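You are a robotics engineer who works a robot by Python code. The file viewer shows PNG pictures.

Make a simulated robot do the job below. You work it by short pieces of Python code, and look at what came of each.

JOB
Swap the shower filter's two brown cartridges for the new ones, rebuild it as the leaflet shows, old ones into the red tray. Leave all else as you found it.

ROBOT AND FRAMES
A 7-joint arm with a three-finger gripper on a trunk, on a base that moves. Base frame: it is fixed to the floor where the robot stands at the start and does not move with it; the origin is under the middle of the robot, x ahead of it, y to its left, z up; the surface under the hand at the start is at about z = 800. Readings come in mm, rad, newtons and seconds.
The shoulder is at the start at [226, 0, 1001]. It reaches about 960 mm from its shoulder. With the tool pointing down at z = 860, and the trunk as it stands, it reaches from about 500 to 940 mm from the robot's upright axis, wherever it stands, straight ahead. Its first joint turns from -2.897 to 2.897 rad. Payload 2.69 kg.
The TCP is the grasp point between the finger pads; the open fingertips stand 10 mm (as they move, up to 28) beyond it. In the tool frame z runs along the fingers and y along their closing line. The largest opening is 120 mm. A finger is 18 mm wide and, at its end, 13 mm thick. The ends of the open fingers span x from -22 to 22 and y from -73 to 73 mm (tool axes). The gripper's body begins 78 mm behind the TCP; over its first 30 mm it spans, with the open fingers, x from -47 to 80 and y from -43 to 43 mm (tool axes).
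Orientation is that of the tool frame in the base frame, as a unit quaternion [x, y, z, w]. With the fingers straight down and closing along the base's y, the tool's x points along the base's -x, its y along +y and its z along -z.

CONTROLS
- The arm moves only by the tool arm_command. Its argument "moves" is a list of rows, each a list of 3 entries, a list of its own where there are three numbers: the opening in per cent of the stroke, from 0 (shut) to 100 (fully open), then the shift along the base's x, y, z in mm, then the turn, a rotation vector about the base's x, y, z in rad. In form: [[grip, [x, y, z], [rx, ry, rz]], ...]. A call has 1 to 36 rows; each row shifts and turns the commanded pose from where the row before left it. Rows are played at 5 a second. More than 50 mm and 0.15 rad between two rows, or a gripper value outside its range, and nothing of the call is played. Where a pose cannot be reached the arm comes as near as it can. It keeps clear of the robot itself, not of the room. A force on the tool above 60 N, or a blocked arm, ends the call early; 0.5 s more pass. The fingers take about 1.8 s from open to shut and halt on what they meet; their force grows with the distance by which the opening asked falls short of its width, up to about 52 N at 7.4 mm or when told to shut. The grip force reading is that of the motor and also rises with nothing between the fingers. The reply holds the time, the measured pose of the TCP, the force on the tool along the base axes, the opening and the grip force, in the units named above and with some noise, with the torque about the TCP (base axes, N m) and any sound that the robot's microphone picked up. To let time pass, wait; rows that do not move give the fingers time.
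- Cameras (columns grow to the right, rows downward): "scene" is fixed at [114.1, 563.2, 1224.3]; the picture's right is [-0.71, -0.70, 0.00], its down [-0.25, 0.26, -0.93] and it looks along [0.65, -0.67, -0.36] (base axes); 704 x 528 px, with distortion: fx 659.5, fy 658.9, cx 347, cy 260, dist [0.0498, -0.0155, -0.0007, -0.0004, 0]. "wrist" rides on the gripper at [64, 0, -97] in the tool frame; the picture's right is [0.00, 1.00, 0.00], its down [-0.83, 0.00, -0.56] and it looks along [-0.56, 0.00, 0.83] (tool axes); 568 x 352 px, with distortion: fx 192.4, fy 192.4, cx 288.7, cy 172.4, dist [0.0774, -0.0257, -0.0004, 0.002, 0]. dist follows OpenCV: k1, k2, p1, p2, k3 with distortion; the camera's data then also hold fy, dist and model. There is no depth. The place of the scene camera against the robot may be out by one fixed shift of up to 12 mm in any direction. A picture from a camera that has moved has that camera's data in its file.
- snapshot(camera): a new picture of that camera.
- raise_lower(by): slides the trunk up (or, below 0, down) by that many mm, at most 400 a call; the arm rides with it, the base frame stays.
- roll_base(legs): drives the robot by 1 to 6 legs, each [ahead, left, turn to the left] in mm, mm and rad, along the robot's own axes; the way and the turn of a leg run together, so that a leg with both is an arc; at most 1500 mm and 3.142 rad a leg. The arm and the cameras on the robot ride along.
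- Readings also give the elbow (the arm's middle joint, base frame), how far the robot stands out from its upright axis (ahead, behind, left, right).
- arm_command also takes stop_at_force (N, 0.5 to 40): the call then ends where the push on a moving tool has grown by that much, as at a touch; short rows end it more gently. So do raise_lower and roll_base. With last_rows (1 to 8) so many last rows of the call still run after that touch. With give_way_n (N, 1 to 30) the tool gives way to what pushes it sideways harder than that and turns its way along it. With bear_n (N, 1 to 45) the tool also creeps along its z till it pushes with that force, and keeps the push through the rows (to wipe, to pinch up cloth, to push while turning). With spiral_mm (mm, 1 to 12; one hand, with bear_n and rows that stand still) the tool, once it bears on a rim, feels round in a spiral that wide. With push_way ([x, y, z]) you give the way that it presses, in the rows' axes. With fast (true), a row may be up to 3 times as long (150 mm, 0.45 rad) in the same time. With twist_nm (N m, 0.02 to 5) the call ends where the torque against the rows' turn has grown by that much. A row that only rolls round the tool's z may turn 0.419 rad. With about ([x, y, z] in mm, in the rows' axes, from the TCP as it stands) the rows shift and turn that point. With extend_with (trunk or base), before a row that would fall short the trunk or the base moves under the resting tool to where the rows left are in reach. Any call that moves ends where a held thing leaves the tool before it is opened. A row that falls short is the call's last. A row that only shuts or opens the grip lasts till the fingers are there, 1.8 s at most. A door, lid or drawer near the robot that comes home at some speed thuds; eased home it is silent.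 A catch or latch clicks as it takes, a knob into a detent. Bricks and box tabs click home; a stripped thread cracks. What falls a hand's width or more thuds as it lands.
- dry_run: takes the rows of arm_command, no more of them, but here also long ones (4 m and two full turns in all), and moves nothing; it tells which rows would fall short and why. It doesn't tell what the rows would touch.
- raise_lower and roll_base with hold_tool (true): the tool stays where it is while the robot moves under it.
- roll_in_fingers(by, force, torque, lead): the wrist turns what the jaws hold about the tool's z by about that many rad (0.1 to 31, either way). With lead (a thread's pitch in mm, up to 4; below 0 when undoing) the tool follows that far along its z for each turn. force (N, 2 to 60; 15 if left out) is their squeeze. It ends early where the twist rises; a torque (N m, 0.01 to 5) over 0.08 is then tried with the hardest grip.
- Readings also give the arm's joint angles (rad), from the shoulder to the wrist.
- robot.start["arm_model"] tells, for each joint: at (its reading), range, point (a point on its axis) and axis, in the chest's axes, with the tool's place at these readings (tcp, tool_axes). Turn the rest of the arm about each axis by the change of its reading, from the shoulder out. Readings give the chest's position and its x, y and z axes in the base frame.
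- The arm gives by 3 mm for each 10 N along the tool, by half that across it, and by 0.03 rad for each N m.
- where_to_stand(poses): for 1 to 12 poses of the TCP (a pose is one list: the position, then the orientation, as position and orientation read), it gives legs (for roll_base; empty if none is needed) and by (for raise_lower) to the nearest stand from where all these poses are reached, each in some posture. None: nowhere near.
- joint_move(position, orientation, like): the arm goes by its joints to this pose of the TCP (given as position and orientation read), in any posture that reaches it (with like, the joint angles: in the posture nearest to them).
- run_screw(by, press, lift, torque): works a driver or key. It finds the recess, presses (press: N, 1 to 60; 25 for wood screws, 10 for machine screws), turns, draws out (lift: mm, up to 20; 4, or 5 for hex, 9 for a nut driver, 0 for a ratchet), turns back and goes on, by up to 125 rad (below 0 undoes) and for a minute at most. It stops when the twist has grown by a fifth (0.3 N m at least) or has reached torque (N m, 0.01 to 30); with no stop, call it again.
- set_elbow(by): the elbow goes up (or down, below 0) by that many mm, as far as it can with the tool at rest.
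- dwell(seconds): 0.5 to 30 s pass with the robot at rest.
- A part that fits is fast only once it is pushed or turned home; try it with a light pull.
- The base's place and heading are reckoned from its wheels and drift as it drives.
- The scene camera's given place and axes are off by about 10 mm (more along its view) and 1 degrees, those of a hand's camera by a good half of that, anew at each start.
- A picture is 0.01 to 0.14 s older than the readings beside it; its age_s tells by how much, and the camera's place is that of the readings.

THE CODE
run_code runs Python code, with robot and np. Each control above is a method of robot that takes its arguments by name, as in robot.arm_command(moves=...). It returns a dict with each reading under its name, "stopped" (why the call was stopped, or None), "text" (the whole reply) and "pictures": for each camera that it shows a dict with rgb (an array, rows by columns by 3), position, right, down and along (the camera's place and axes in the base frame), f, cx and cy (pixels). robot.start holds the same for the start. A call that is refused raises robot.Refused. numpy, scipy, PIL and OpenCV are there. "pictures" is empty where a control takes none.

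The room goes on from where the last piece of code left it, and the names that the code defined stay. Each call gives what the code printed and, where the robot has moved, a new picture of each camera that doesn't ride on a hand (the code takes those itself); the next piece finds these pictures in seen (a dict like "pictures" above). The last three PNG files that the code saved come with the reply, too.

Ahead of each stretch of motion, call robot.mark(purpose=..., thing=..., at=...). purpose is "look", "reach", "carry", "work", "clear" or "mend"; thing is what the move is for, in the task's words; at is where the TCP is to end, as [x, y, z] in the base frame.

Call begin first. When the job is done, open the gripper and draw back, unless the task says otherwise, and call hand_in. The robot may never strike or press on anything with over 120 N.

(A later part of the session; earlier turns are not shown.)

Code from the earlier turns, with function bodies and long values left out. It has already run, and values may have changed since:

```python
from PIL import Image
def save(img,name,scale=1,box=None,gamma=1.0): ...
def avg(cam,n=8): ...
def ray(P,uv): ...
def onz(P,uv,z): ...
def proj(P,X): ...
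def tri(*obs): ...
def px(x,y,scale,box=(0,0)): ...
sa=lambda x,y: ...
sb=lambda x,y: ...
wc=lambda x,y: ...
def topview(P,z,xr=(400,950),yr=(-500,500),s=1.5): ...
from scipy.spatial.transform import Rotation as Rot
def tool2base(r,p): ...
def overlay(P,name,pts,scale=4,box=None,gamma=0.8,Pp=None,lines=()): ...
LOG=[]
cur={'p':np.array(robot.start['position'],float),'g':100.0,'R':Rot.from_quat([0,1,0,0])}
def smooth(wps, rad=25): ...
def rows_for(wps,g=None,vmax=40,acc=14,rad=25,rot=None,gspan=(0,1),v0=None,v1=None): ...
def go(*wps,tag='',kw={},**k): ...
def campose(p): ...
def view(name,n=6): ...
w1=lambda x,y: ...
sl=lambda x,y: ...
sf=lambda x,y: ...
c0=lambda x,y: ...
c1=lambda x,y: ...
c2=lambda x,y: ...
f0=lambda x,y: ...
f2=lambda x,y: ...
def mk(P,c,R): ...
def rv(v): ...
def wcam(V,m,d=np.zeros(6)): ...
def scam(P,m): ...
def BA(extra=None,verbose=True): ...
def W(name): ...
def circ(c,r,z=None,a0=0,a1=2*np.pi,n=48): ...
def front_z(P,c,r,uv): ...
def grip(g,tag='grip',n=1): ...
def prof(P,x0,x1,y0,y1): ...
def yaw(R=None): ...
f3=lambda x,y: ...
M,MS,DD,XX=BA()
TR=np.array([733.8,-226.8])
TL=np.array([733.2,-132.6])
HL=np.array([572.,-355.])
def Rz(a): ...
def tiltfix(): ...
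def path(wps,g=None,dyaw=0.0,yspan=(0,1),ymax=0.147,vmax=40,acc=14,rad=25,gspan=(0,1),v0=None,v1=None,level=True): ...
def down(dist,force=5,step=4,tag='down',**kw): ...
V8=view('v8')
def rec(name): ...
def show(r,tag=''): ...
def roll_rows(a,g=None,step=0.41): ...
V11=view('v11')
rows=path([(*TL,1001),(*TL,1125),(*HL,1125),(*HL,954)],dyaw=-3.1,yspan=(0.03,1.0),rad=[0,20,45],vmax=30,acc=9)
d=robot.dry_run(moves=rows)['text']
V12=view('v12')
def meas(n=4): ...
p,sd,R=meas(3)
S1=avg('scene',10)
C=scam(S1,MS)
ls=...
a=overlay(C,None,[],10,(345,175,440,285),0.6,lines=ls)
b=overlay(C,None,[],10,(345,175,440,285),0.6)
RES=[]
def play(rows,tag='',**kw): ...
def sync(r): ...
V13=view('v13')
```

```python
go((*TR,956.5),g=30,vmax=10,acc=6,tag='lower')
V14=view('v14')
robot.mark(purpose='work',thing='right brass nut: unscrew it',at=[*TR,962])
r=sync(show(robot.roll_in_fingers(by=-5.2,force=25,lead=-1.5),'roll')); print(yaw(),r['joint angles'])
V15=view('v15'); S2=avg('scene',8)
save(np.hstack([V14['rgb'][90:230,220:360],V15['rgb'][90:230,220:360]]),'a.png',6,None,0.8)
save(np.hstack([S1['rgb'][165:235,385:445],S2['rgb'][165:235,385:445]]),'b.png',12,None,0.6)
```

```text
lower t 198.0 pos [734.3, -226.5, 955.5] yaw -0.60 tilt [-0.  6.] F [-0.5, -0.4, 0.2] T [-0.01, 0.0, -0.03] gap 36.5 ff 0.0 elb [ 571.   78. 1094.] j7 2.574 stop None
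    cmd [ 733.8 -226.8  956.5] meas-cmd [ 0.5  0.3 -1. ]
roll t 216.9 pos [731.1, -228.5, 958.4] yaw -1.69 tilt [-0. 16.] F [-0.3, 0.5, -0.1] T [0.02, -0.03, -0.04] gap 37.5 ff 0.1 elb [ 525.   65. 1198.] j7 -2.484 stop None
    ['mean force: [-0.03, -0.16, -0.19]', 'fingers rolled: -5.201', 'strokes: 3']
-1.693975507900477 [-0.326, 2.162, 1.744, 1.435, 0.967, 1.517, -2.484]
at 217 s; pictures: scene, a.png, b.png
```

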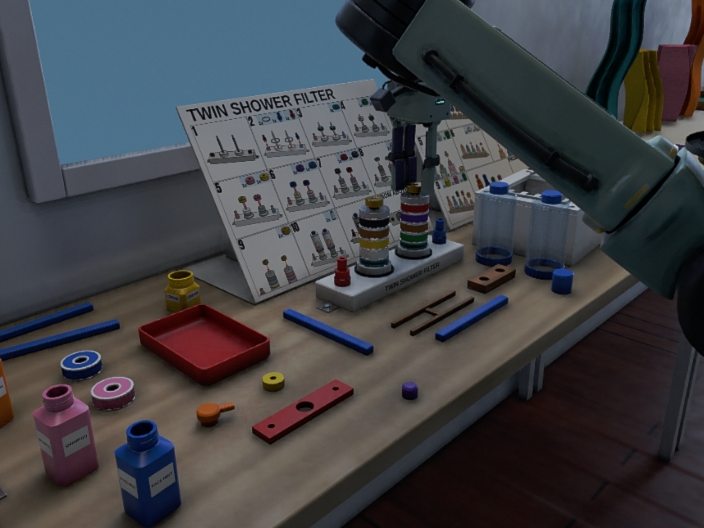

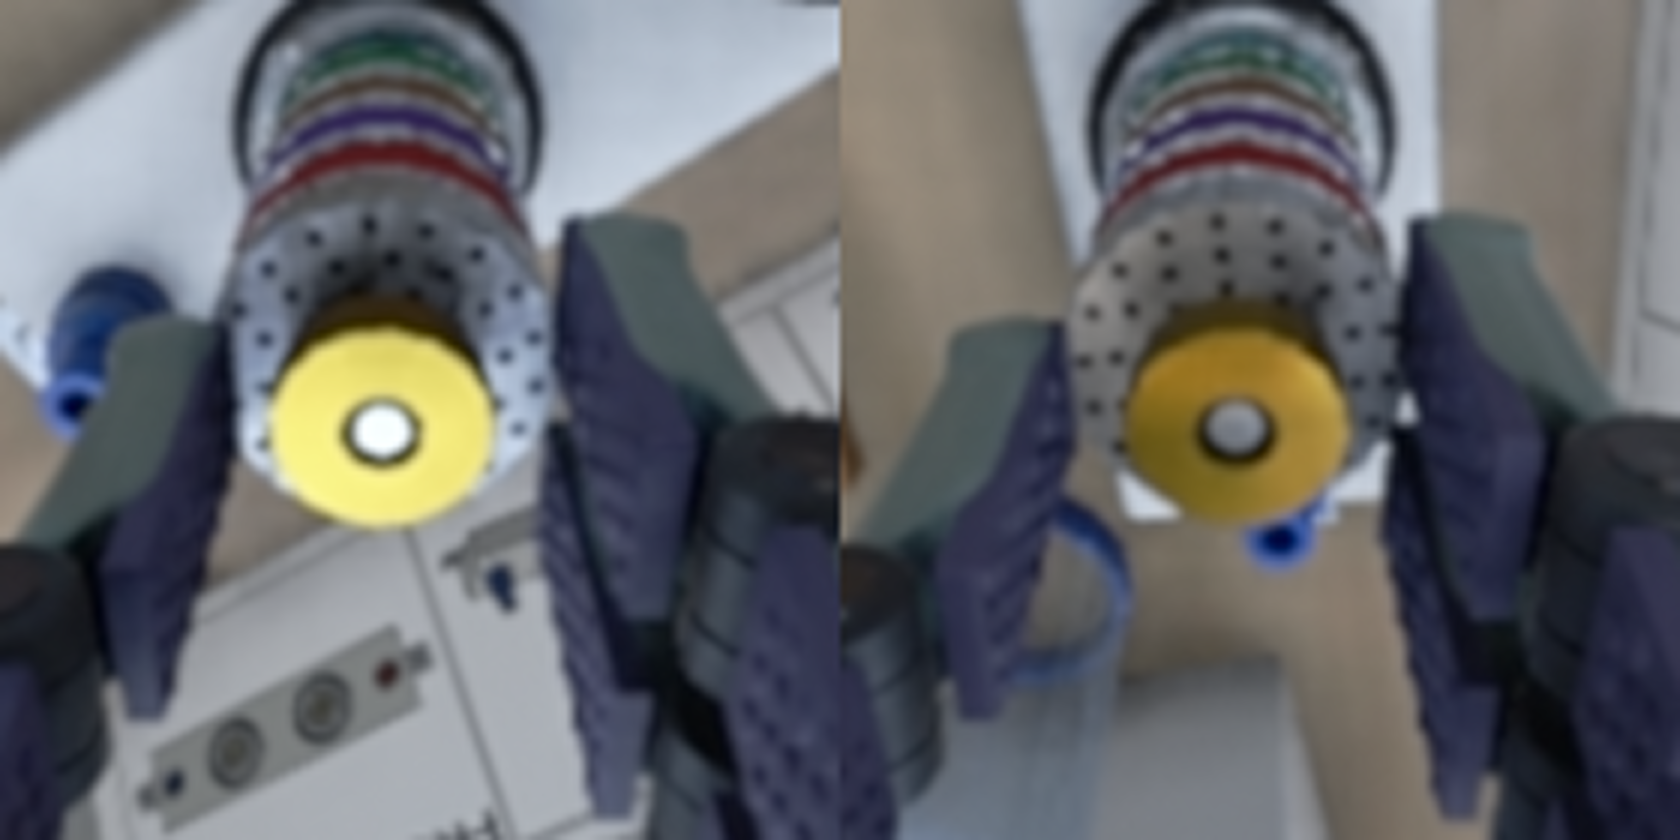

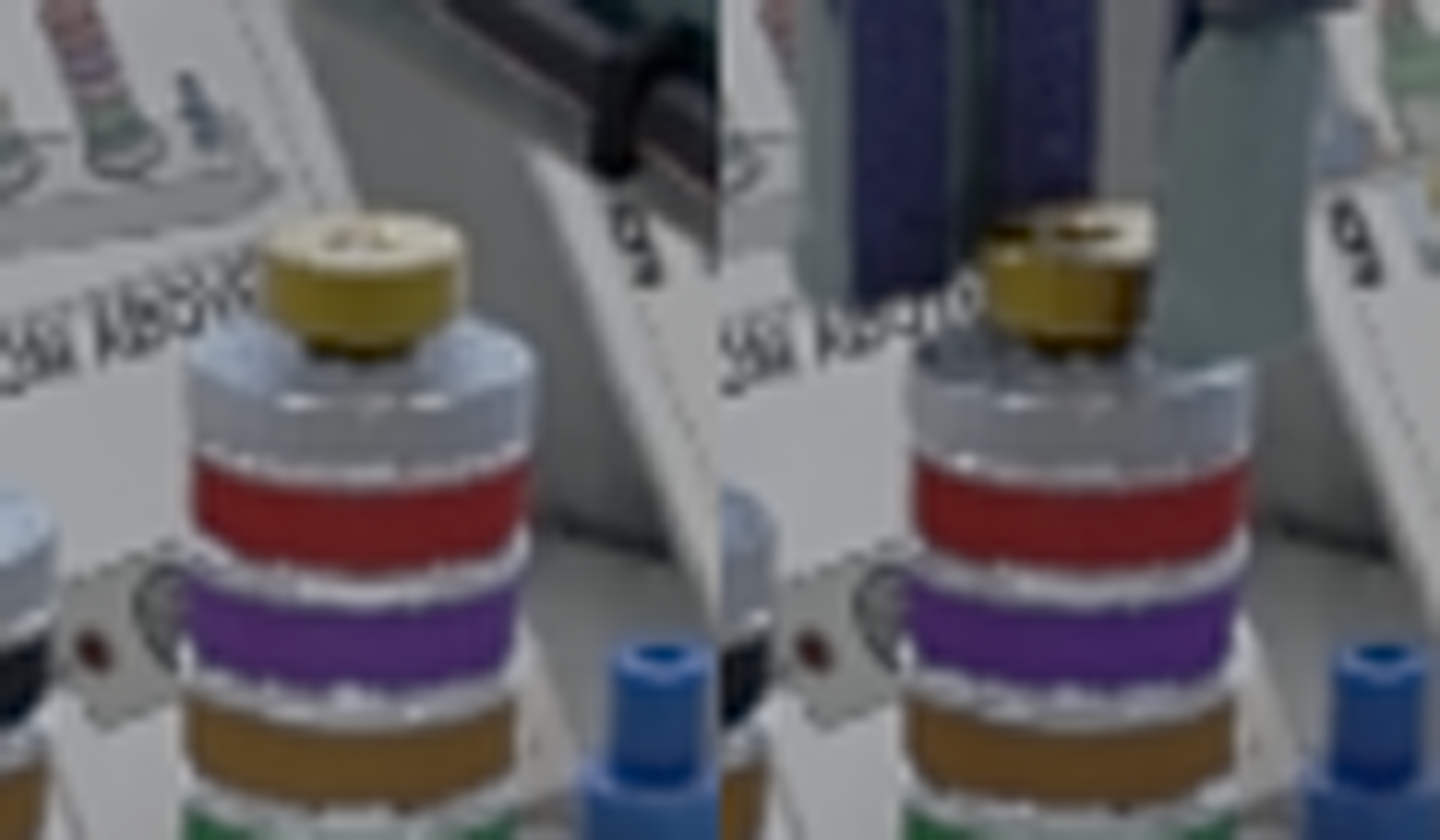

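```python
r=sync(show(robot.roll_in_fingers(by=-25,force=25,lead=-1.5),'roll')); print(yaw(),r['joint angles'])
V16=view('v16'); S3=avg('scene',8); print(V16['tcp'])
save(np.hstack([V14['rgb'][90:230,220:360],V16['rgb'][90:230,220:360]]),'a.png',6,None,0.8)
save(np.hstack([S1['rgb'][165:235,385:445],S3['rgb'][165:235,385:445]]),'b.png',12,None,0.6)
```

```text
roll t 286.1 pos [732.6, -227.6, 961.1] yaw -1.51 tilt [-15.  14.] F [-0.1, 0.8, -0.9] T [-0.01, 0.0, 0.01] gap 37.5 ff 0.1 elb [ 528.   64. 1191.] j7 -2.66 stop None
    ['mean force: [0.04, -0.07, 0.08]', 'fingers rolled: -15.882', 'strokes: 6']
-1.5128799702134346 [-0.323, 2.149, 1.726, 1.414, 0.97, 1.548, -2.66]
[ 734.  -227.9  962.7]
at 286 s; pictures: scene, a.png, b.png
```

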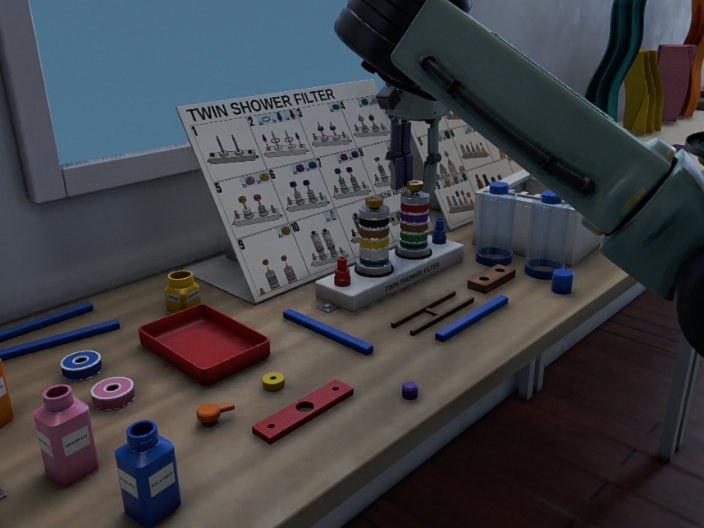

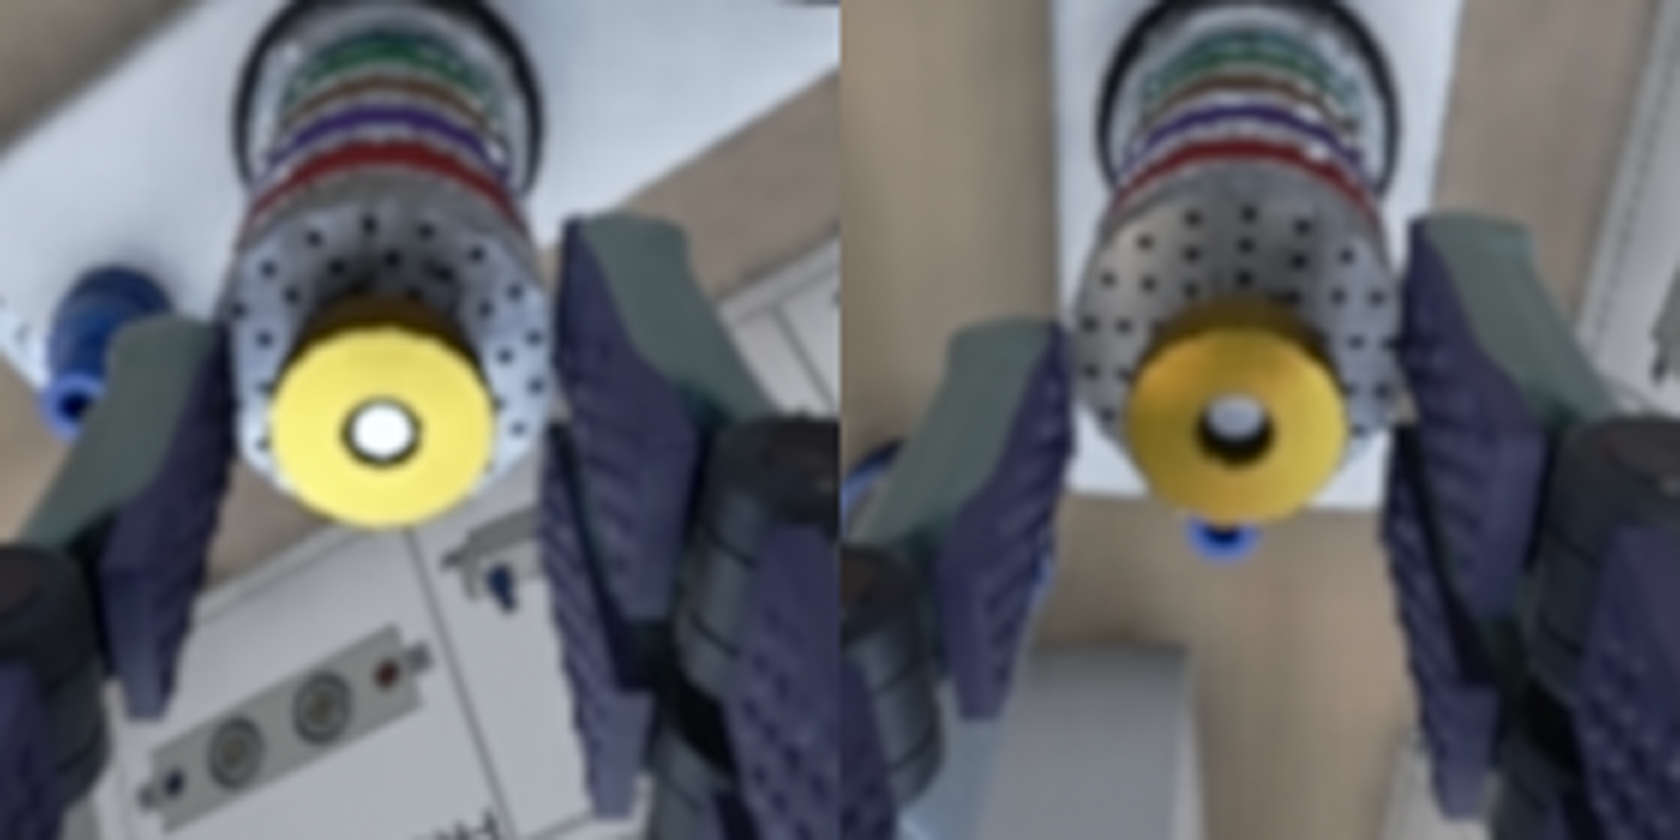

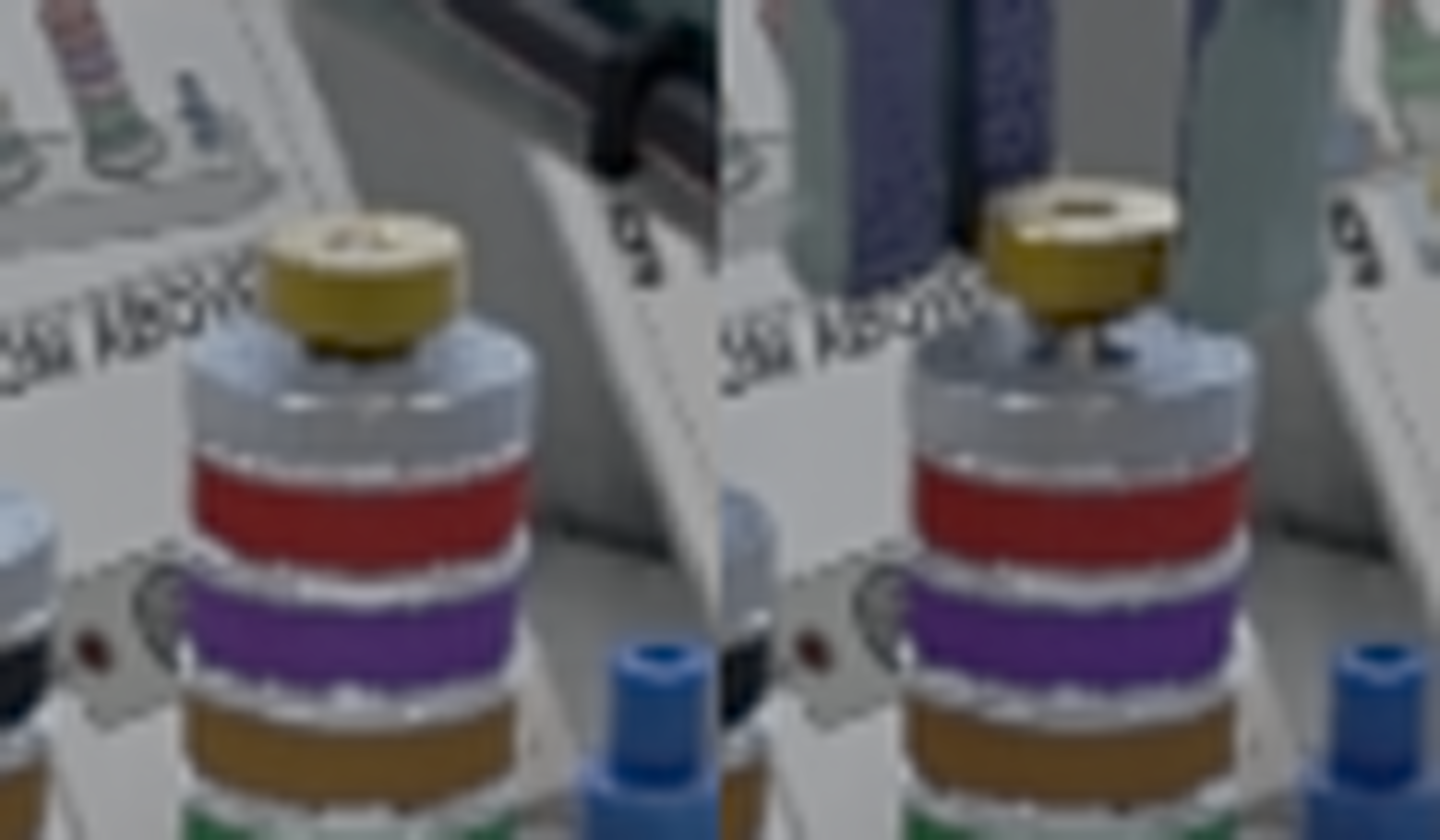

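```python
def backswing(T,to,yw,g=None,z=None):
    # level + recentre in the first row, then roll about the vertical
    g=cur['g'] if g is None else g
    d=np.r_[np.array(T)-cur['p'][:2],0 if z is None else z-cur['p'][2]]; a=to-yw; s=np.sign(a)*0.13
    first=(Rot.from_rotvec([0,0,s])*Rot.from_rotvec(tiltfix())).as_rotvec()
    n=int(np.ceil(abs(a-s)/0.41))
    return [[g,[float(v) for v in d],[float(v) for v in first]]]+[[g,[0,0,0],[0,0,float((a-s)/n)]]]*n
cur['g']=37.5/1.2
play(backswing(TR,-0.6,yaw()+2*np.pi),'back')
V=view('tmp2'); 
r=sync(show(robot.roll_in_fingers(by=-25,force=25,lead=-1.4),'roll')); print(yaw(),r['joint angles'])
V17=view('v17'); S3=avg('scene',8); print(V17['tcp'])
save(np.hstack([V['rgb'][90:230,220:360],V17['rgb'][90:230,220:360]]),'a.png',6,None,0.8)
save(np.hstack([S1['rgb'][165:235,385:445],S3['rgb'][165:235,385:445]]),'b.png',12,None,0.6)
```

```text
back t 289.6 pos [734.6, -226.5, 961.3] yaw -0.60 tilt [ 1. -3.] F [-0.3, -0.2, -0.3] T [-0.01, 0.0, 0.01] gap 37.5 ff 0.1 elb [ 564.   80. 1100.] j7 2.585 stop None
    cmd [ 733.8 -226.8  961.6] meas-cmd [ 0.8  0.3 -0.3]
roll t 299.4 pos [733.8, -225.8, 968.3] yaw -1.65 tilt [ 1. -1.] F [0.2, -1.0, -0.4] T [0.03, 0.02, 0.02] gap 25.1 ff 51.8 elb [ 528.   72. 1178.] j7 -2.553 stop it has come off its thread and is still held
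    ['fingers rolled: -5.236', 'strokes: 2']
-1.6514330088624014 [-0.346, 2.1, 1.634, 1.419, 1.04, 1.592, -2.553]
[ 733.8 -227.1  967.8]
at 299 s; pictures: scene, a.png, b.png
```

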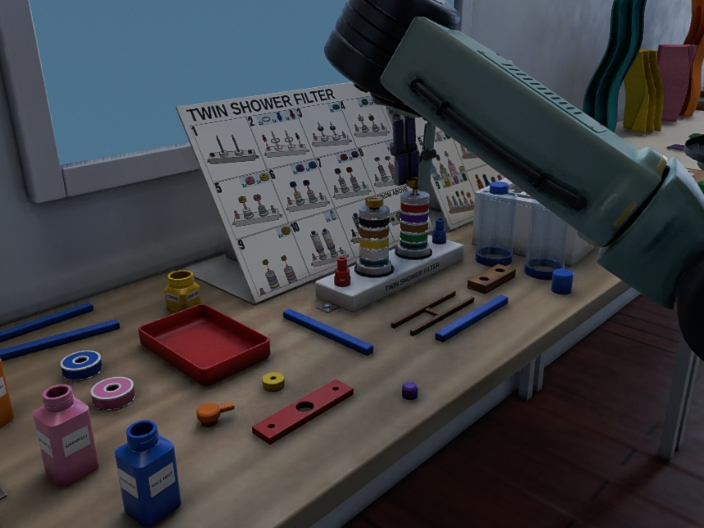

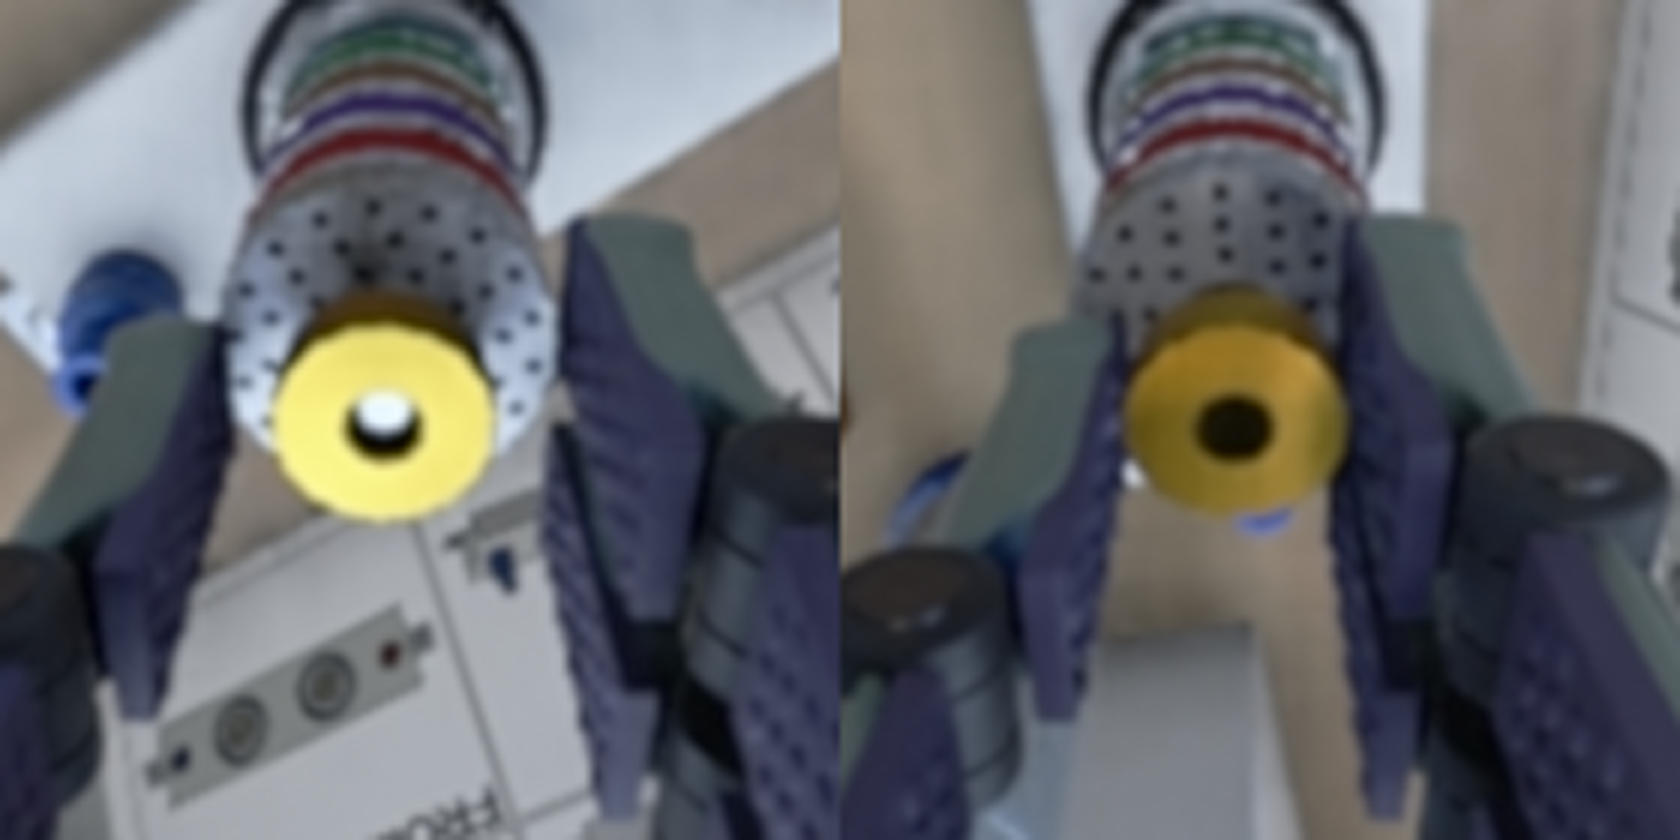

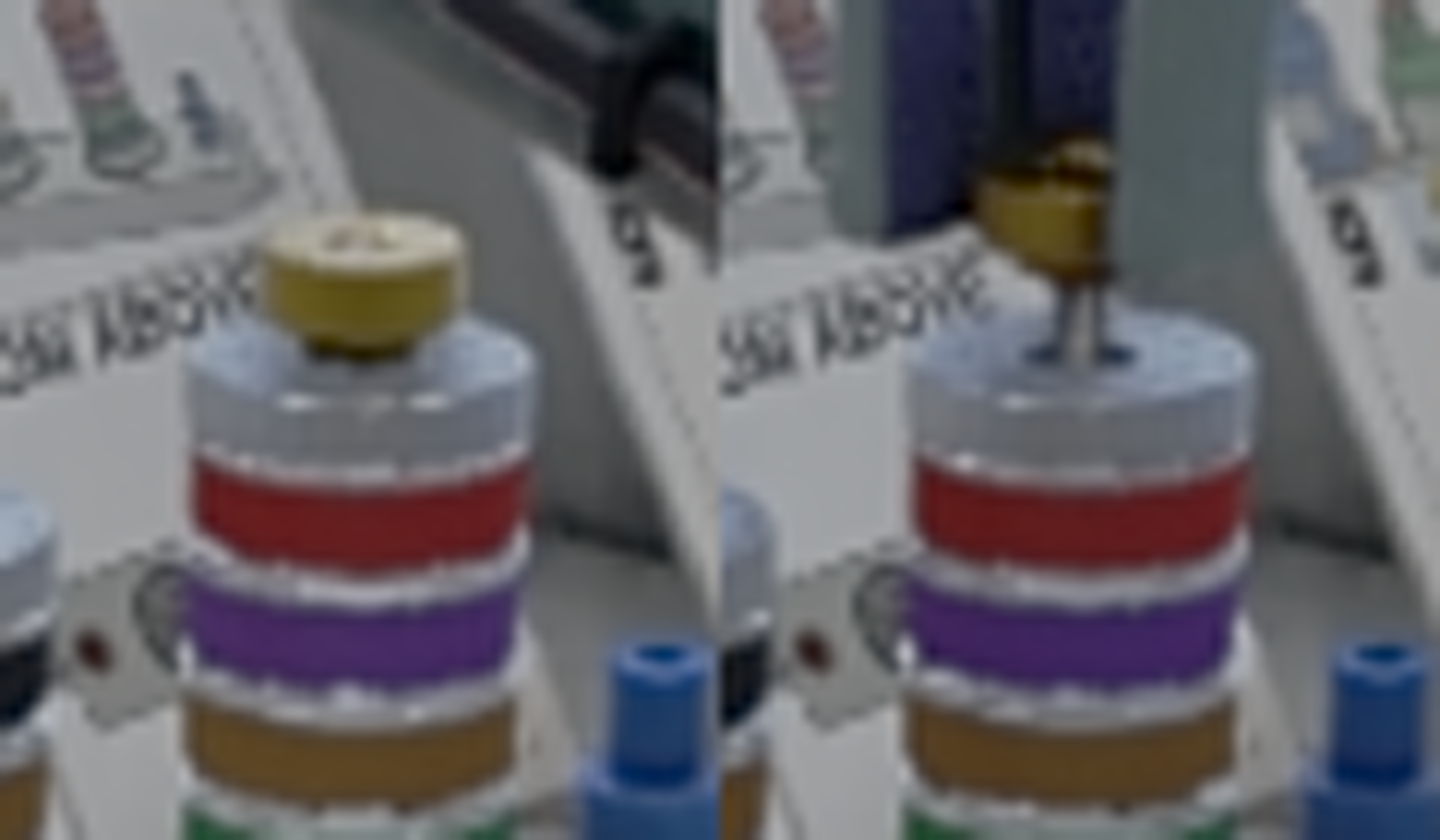

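```python
cur['g']=0.0
NR=np.array([664.,-30.]); NL=np.array([650.,72.])
def yawu():
    # unwrapped yaw from joint 7
    j=LOG[-1]['joint angles'][6]; y=yaw(); est=2.0-j
    return y+2*np.pi*np.round((est-y)/(2*np.pi))
def safe(rows,tag='',**kw):
    d=robot.dry_run(moves=rows)['text']
    assert 'every row' in d, d
    return play(rows,tag,**kw)
robot.mark(purpose='carry',thing='right brass nut, to a free spot on the bench',at=[*NR,834])
p=cur['p']
r=safe(path([(p[0],p[1],1003),(672,-110,1000),(*NR,960),(*NR,843)],dyaw=np.pi-yawu(),yspan=(0.06,0.85),rad=[18,40,40],vmax=36,acc=10,v0=6),'carry')
r=down(14,force=3)
V18=view('v18'); print(V18['tcp']); save(V18,'a.png',2.6,None,0.8)
```

```text
carry t 302.9 pos [663.7, -30.6, 842.7] yaw -3.13 tilt [-2. -4.] F [0.6, -0.8, 0.0] T [0.0, -0.01, 0.02] gap 25.1 ff 52.0 elb [ 460.  269. 1051.] j7 -1.082 stop None
    cmd [664. -30. 843.] meas-cmd [-0.3 -0.6 -0.3]
down t 304.4 pos [662.8, -29.5, 833.1] yaw 3.14 tilt [-2. -4.] F [-0.3, -0.5, 0.4] T [-0.02, 0.0, 0.03] gap 25.1 ff 51.8 elb [ 465.  272. 1046.] j7 -1.075 stop stopped in row 4: the force on the tool changed by as much as was asked; the commanded pose now lies on the row's line, as far along as the tool got
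    cmd [664.  -30.  833.1] meas-cmd [-1.2  0.5  0. ]
[663.  -29.7 832.1]
at 304 s; pictures: scene, a.png
```

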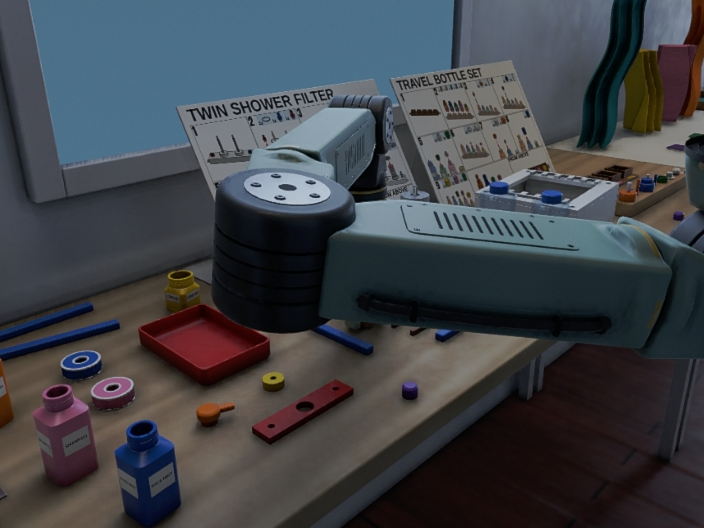

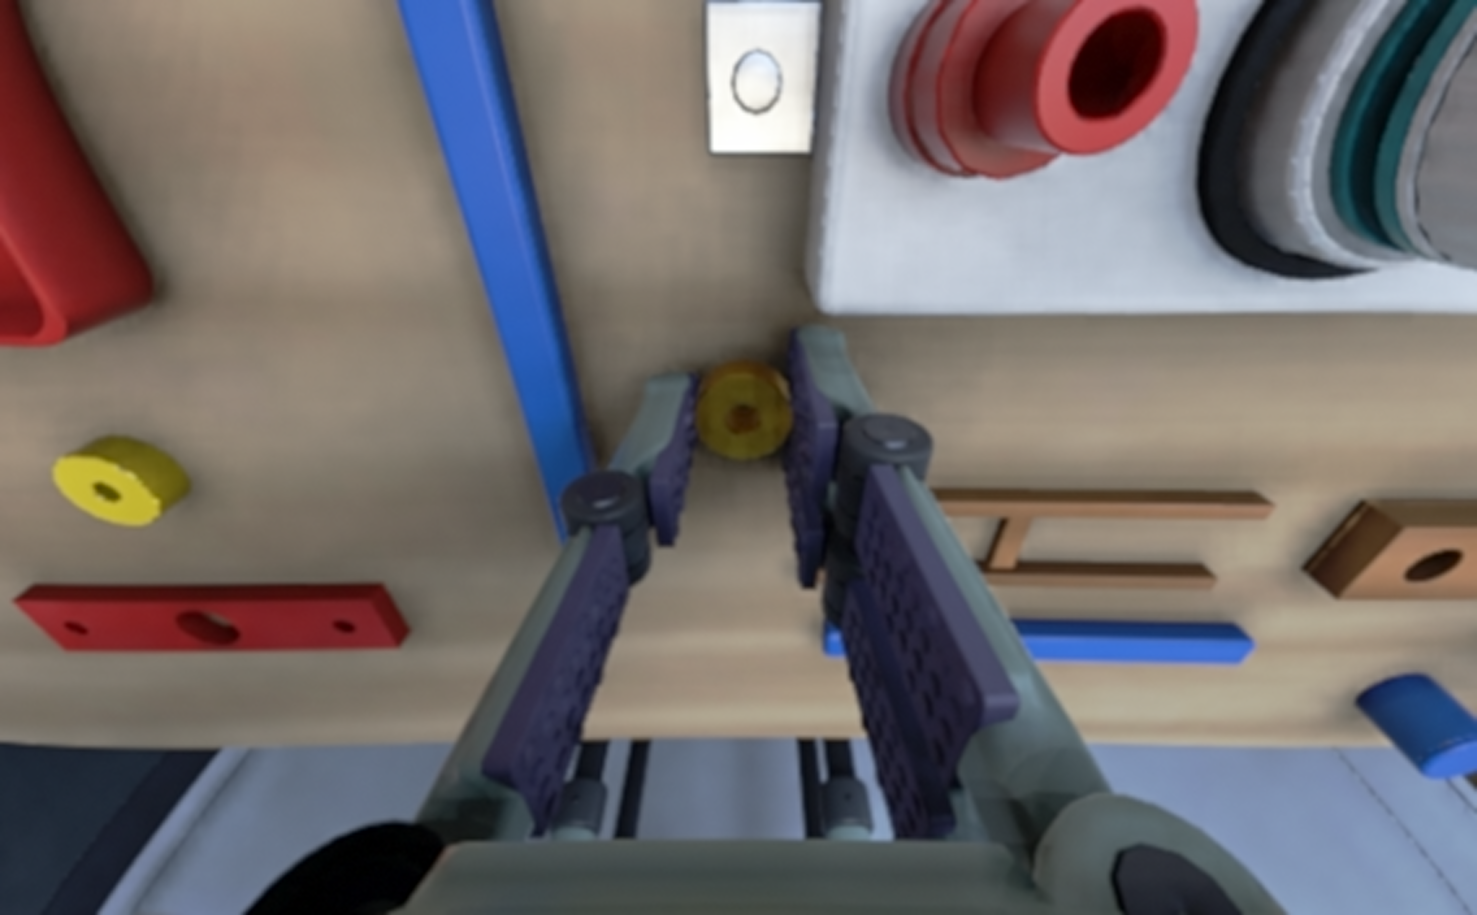

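```python
rec('nutR')
robot.mark(purpose='clear',thing='right brass nut',at=[*NR,900])
grip(32,'open')
robot.mark(purpose='reach',thing='left brass nut',at=[*TL,956.5])
r=safe(path([(*NR,1005),(*TL,1005),(*TL,956.5)],g=31,dyaw=-0.4-yawu(),yspan=(0.14,0.93),rad=[45,22],vmax=30,acc=9,v1=4),'reach')
V19=view('v19'); print(V19['tcp'])
save(np.hstack([V14['rgb'][90:230,220:360],V19['rgb'][90:230,220:360]]),'a.png',6,None,0.8)
```

```text
nutR {'p': array([664. , -30. , 833.1]), 'meas': array([662.8, -29.5, 833.1]), 'yaw': np.float64(-3.141591656748457)}
open t 304.9 pos [662.8, -29.5, 833.0] yaw 3.14 tilt [-2. -4.] F [0.4, -0.1, 0.3] T [0.02, 0.02, 0.03] gap 38.9 ff 0.1 elb [ 465.  272. 1046.] j7 -1.075 stop None
    ['mean force: [0.24, -0.18, 0.03]']
    cmd [664.  -30.  833.1] meas-cmd [-1.2  0.5 -0.1]
reach t 311.8 pos [732.8, -132.6, 956.5] yaw -0.40 tilt [ 4. -1.] F [-0.6, -0.2, 0.3] T [0.0, 0.0, 0.0] gap 37.4 ff 0.1 elb [ 535.  156. 1100.] j7 2.466 stop None
    cmd [ 733.2 -132.6  956.5] meas-cmd [-0.4  0.   0. ]
[ 733.  -133.7  955.9]
at 312 s; pictures: scene, a.png
```

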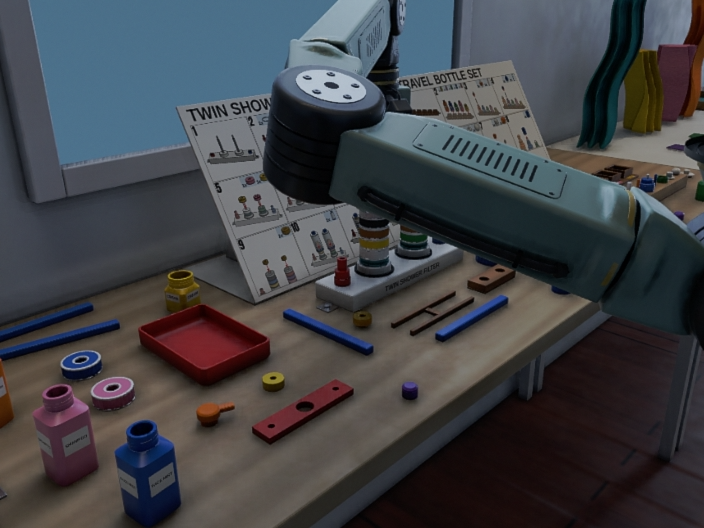

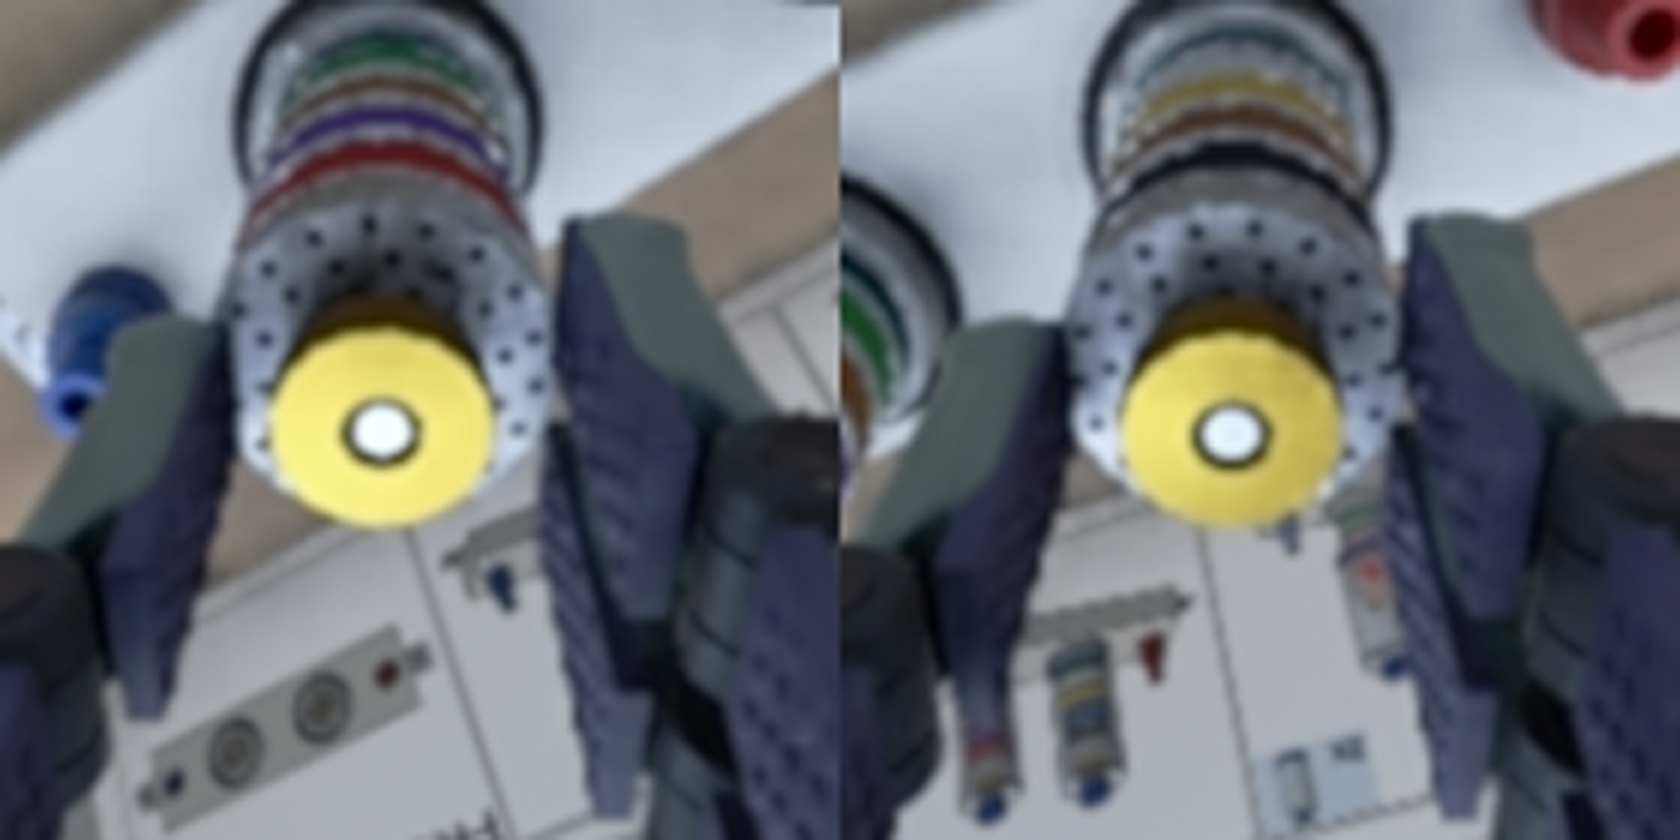

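```python
TR=np.array([733.3,-227.5]); TL=np.array([733.1,-132.8])
robot.mark(purpose='work',thing='left brass nut: unscrew it',at=[*TL,967])
r=sync(show(robot.roll_in_fingers(by=-28,force=25,lead=-1.25),'roll'))
if not r['stopped']:
    cur['g']=r['finger_gap']/1.2
    play(backswing(TL,-0.4,yawu()),'back')
    r=sync(show(robot.roll_in_fingers(by=-14,force=25,lead=-1.25),'roll'))
V20=view('v20'); S3=avg('scene',8); print(V20['tcp'])
save(np.hstack([V17['rgb'][90:230,220:360],V20['rgb'][90:230,220:360]]),'a.png',6,None,0.8)
save(np.hstack([S1['rgb'][175:245,345:405],S3['rgb'][175:245,345:405]]),'b.png',12,None,0.6)
```

```text
roll t 381.3 pos [733.2, -132.1, 961.5] yaw -1.44 tilt [ 9. -8.] F [-0.4, 0.0, 0.3] T [0.03, 0.01, -0.04] gap 37.4 ff 0.1 elb [ 493.  144. 1196.] j7 -2.641 stop None
    ['mean force: [-0.01, -0.06, -0.17]', 'fingers rolled: -17.82', 'strokes: 7']
back t 384.5 pos [731.6, -133.6, 962.8] yaw -0.40 tilt [ 2. -2.] F [0.0, 0.5, -0.3] T [-0.03, 0.01, -0.02] gap 37.4 ff 0.1 elb [ 538.  157. 1094.] j7 2.466 stop None
    cmd [ 733.1 -132.8  961.5] meas-cmd [-1.5 -0.8  1.3]
roll t 428.6 pos [732.2, -133.9, 968.1] yaw -1.23 tilt [-10.  -3.] F [0.3, 0.7, -0.4] T [0.02, 0.0, 0.02] gap 24.9 ff 52.1 elb [ 509.  146. 1172.] j7 -2.889 stop it has come off its thread and is still held
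    ['fingers rolled: -11.537', 'strokes: 6']
[ 733.7 -133.1  967.5]
at 429 s; pictures: scene, a.png, b.png
```

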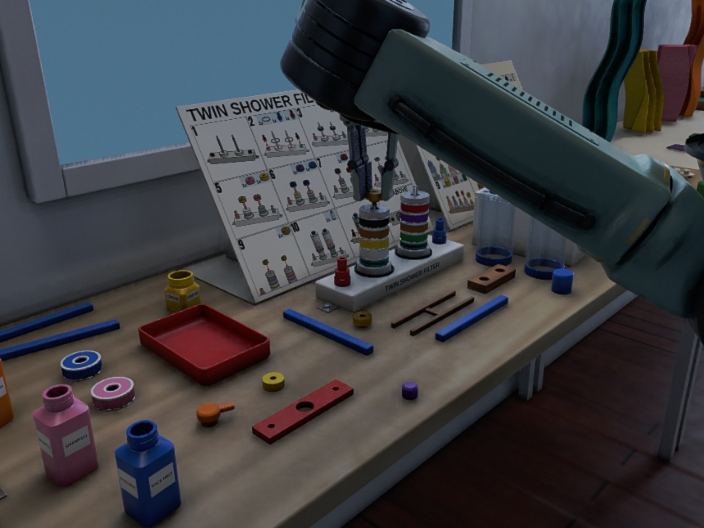

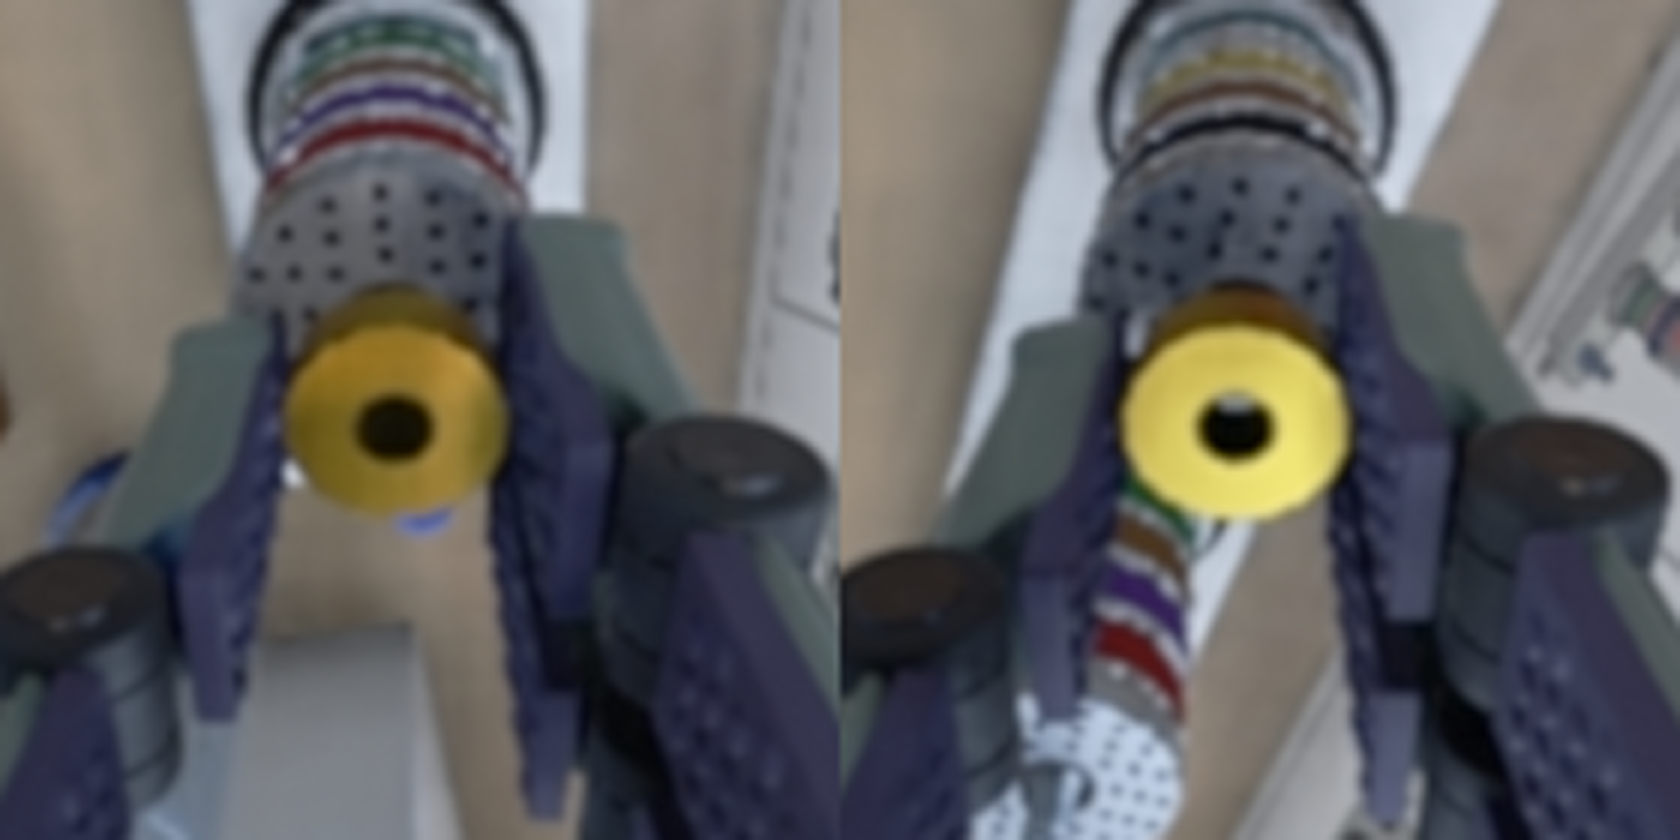

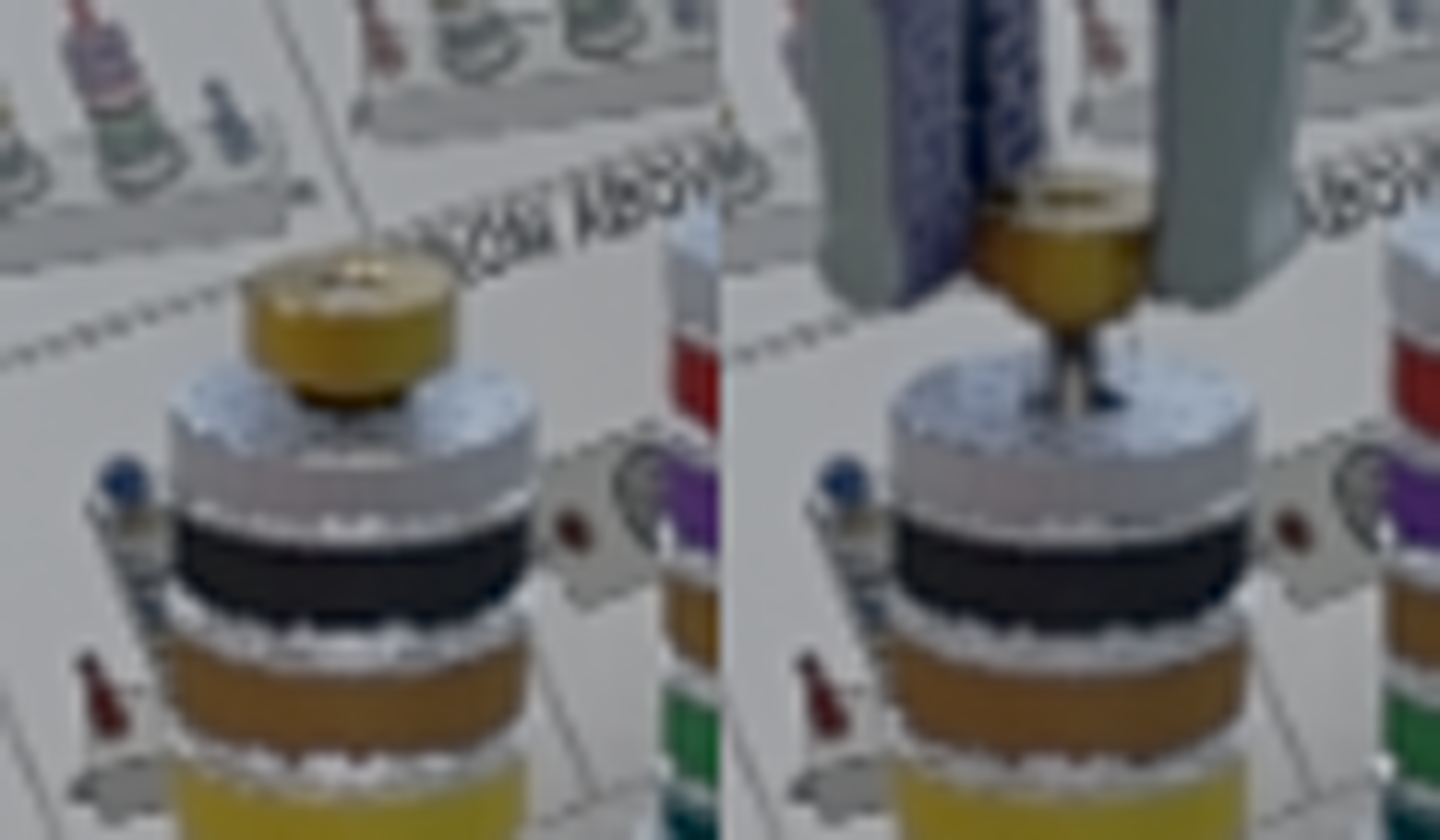

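```python
cur['g']=0.0
robot.mark(purpose='carry',thing='left brass nut, to a free spot on the bench',at=[*NL,833])
p=cur['p']
r=safe(path([(p[0],p[1],1003),(*NL,975),(*NL,840)],dyaw=np.pi-yawu(),yspan=(0.06,0.85),rad=[18,60],vmax=36,acc=10,v0=6),'carry')
r=down(11,force=3)
V21=view('v21'); print(V21['tcp']); save(V21,'a.png',2.6,None,0.8)
C=scam(avg('scene',4),MS)
```

```text
carry t 432.8 pos [649.1, 72.4, 840.5] yaw -3.14 tilt [2. 2.] F [0.6, 0.8, -0.3] T [0.03, -0.04, 0.02] gap 24.9 ff 52.2 elb [ 386.  321. 1058.] j7 -0.855 stop None
    cmd [650.  72. 840.] meas-cmd [-0.9  0.4  0.5]
down t 434.1 pos [649.6, 71.4, 833.3] yaw -3.14 tilt [2. 2.] F [-0.2, -0.1, 0.0] T [0.01, -0.01, 0.03] gap 24.9 ff 51.7 elb [ 388.  320. 1057.] j7 -0.857 stop stopped in row 3: the force on the tool changed by as much as was asked; the commanded pose now lies on the row's line, as far along as the tool got
    cmd [650.   72.  833.3] meas-cmd [-0.4 -0.6  0. ]
[649.1  73.1 831.7]
at 434 s; pictures: scene, a.png
```

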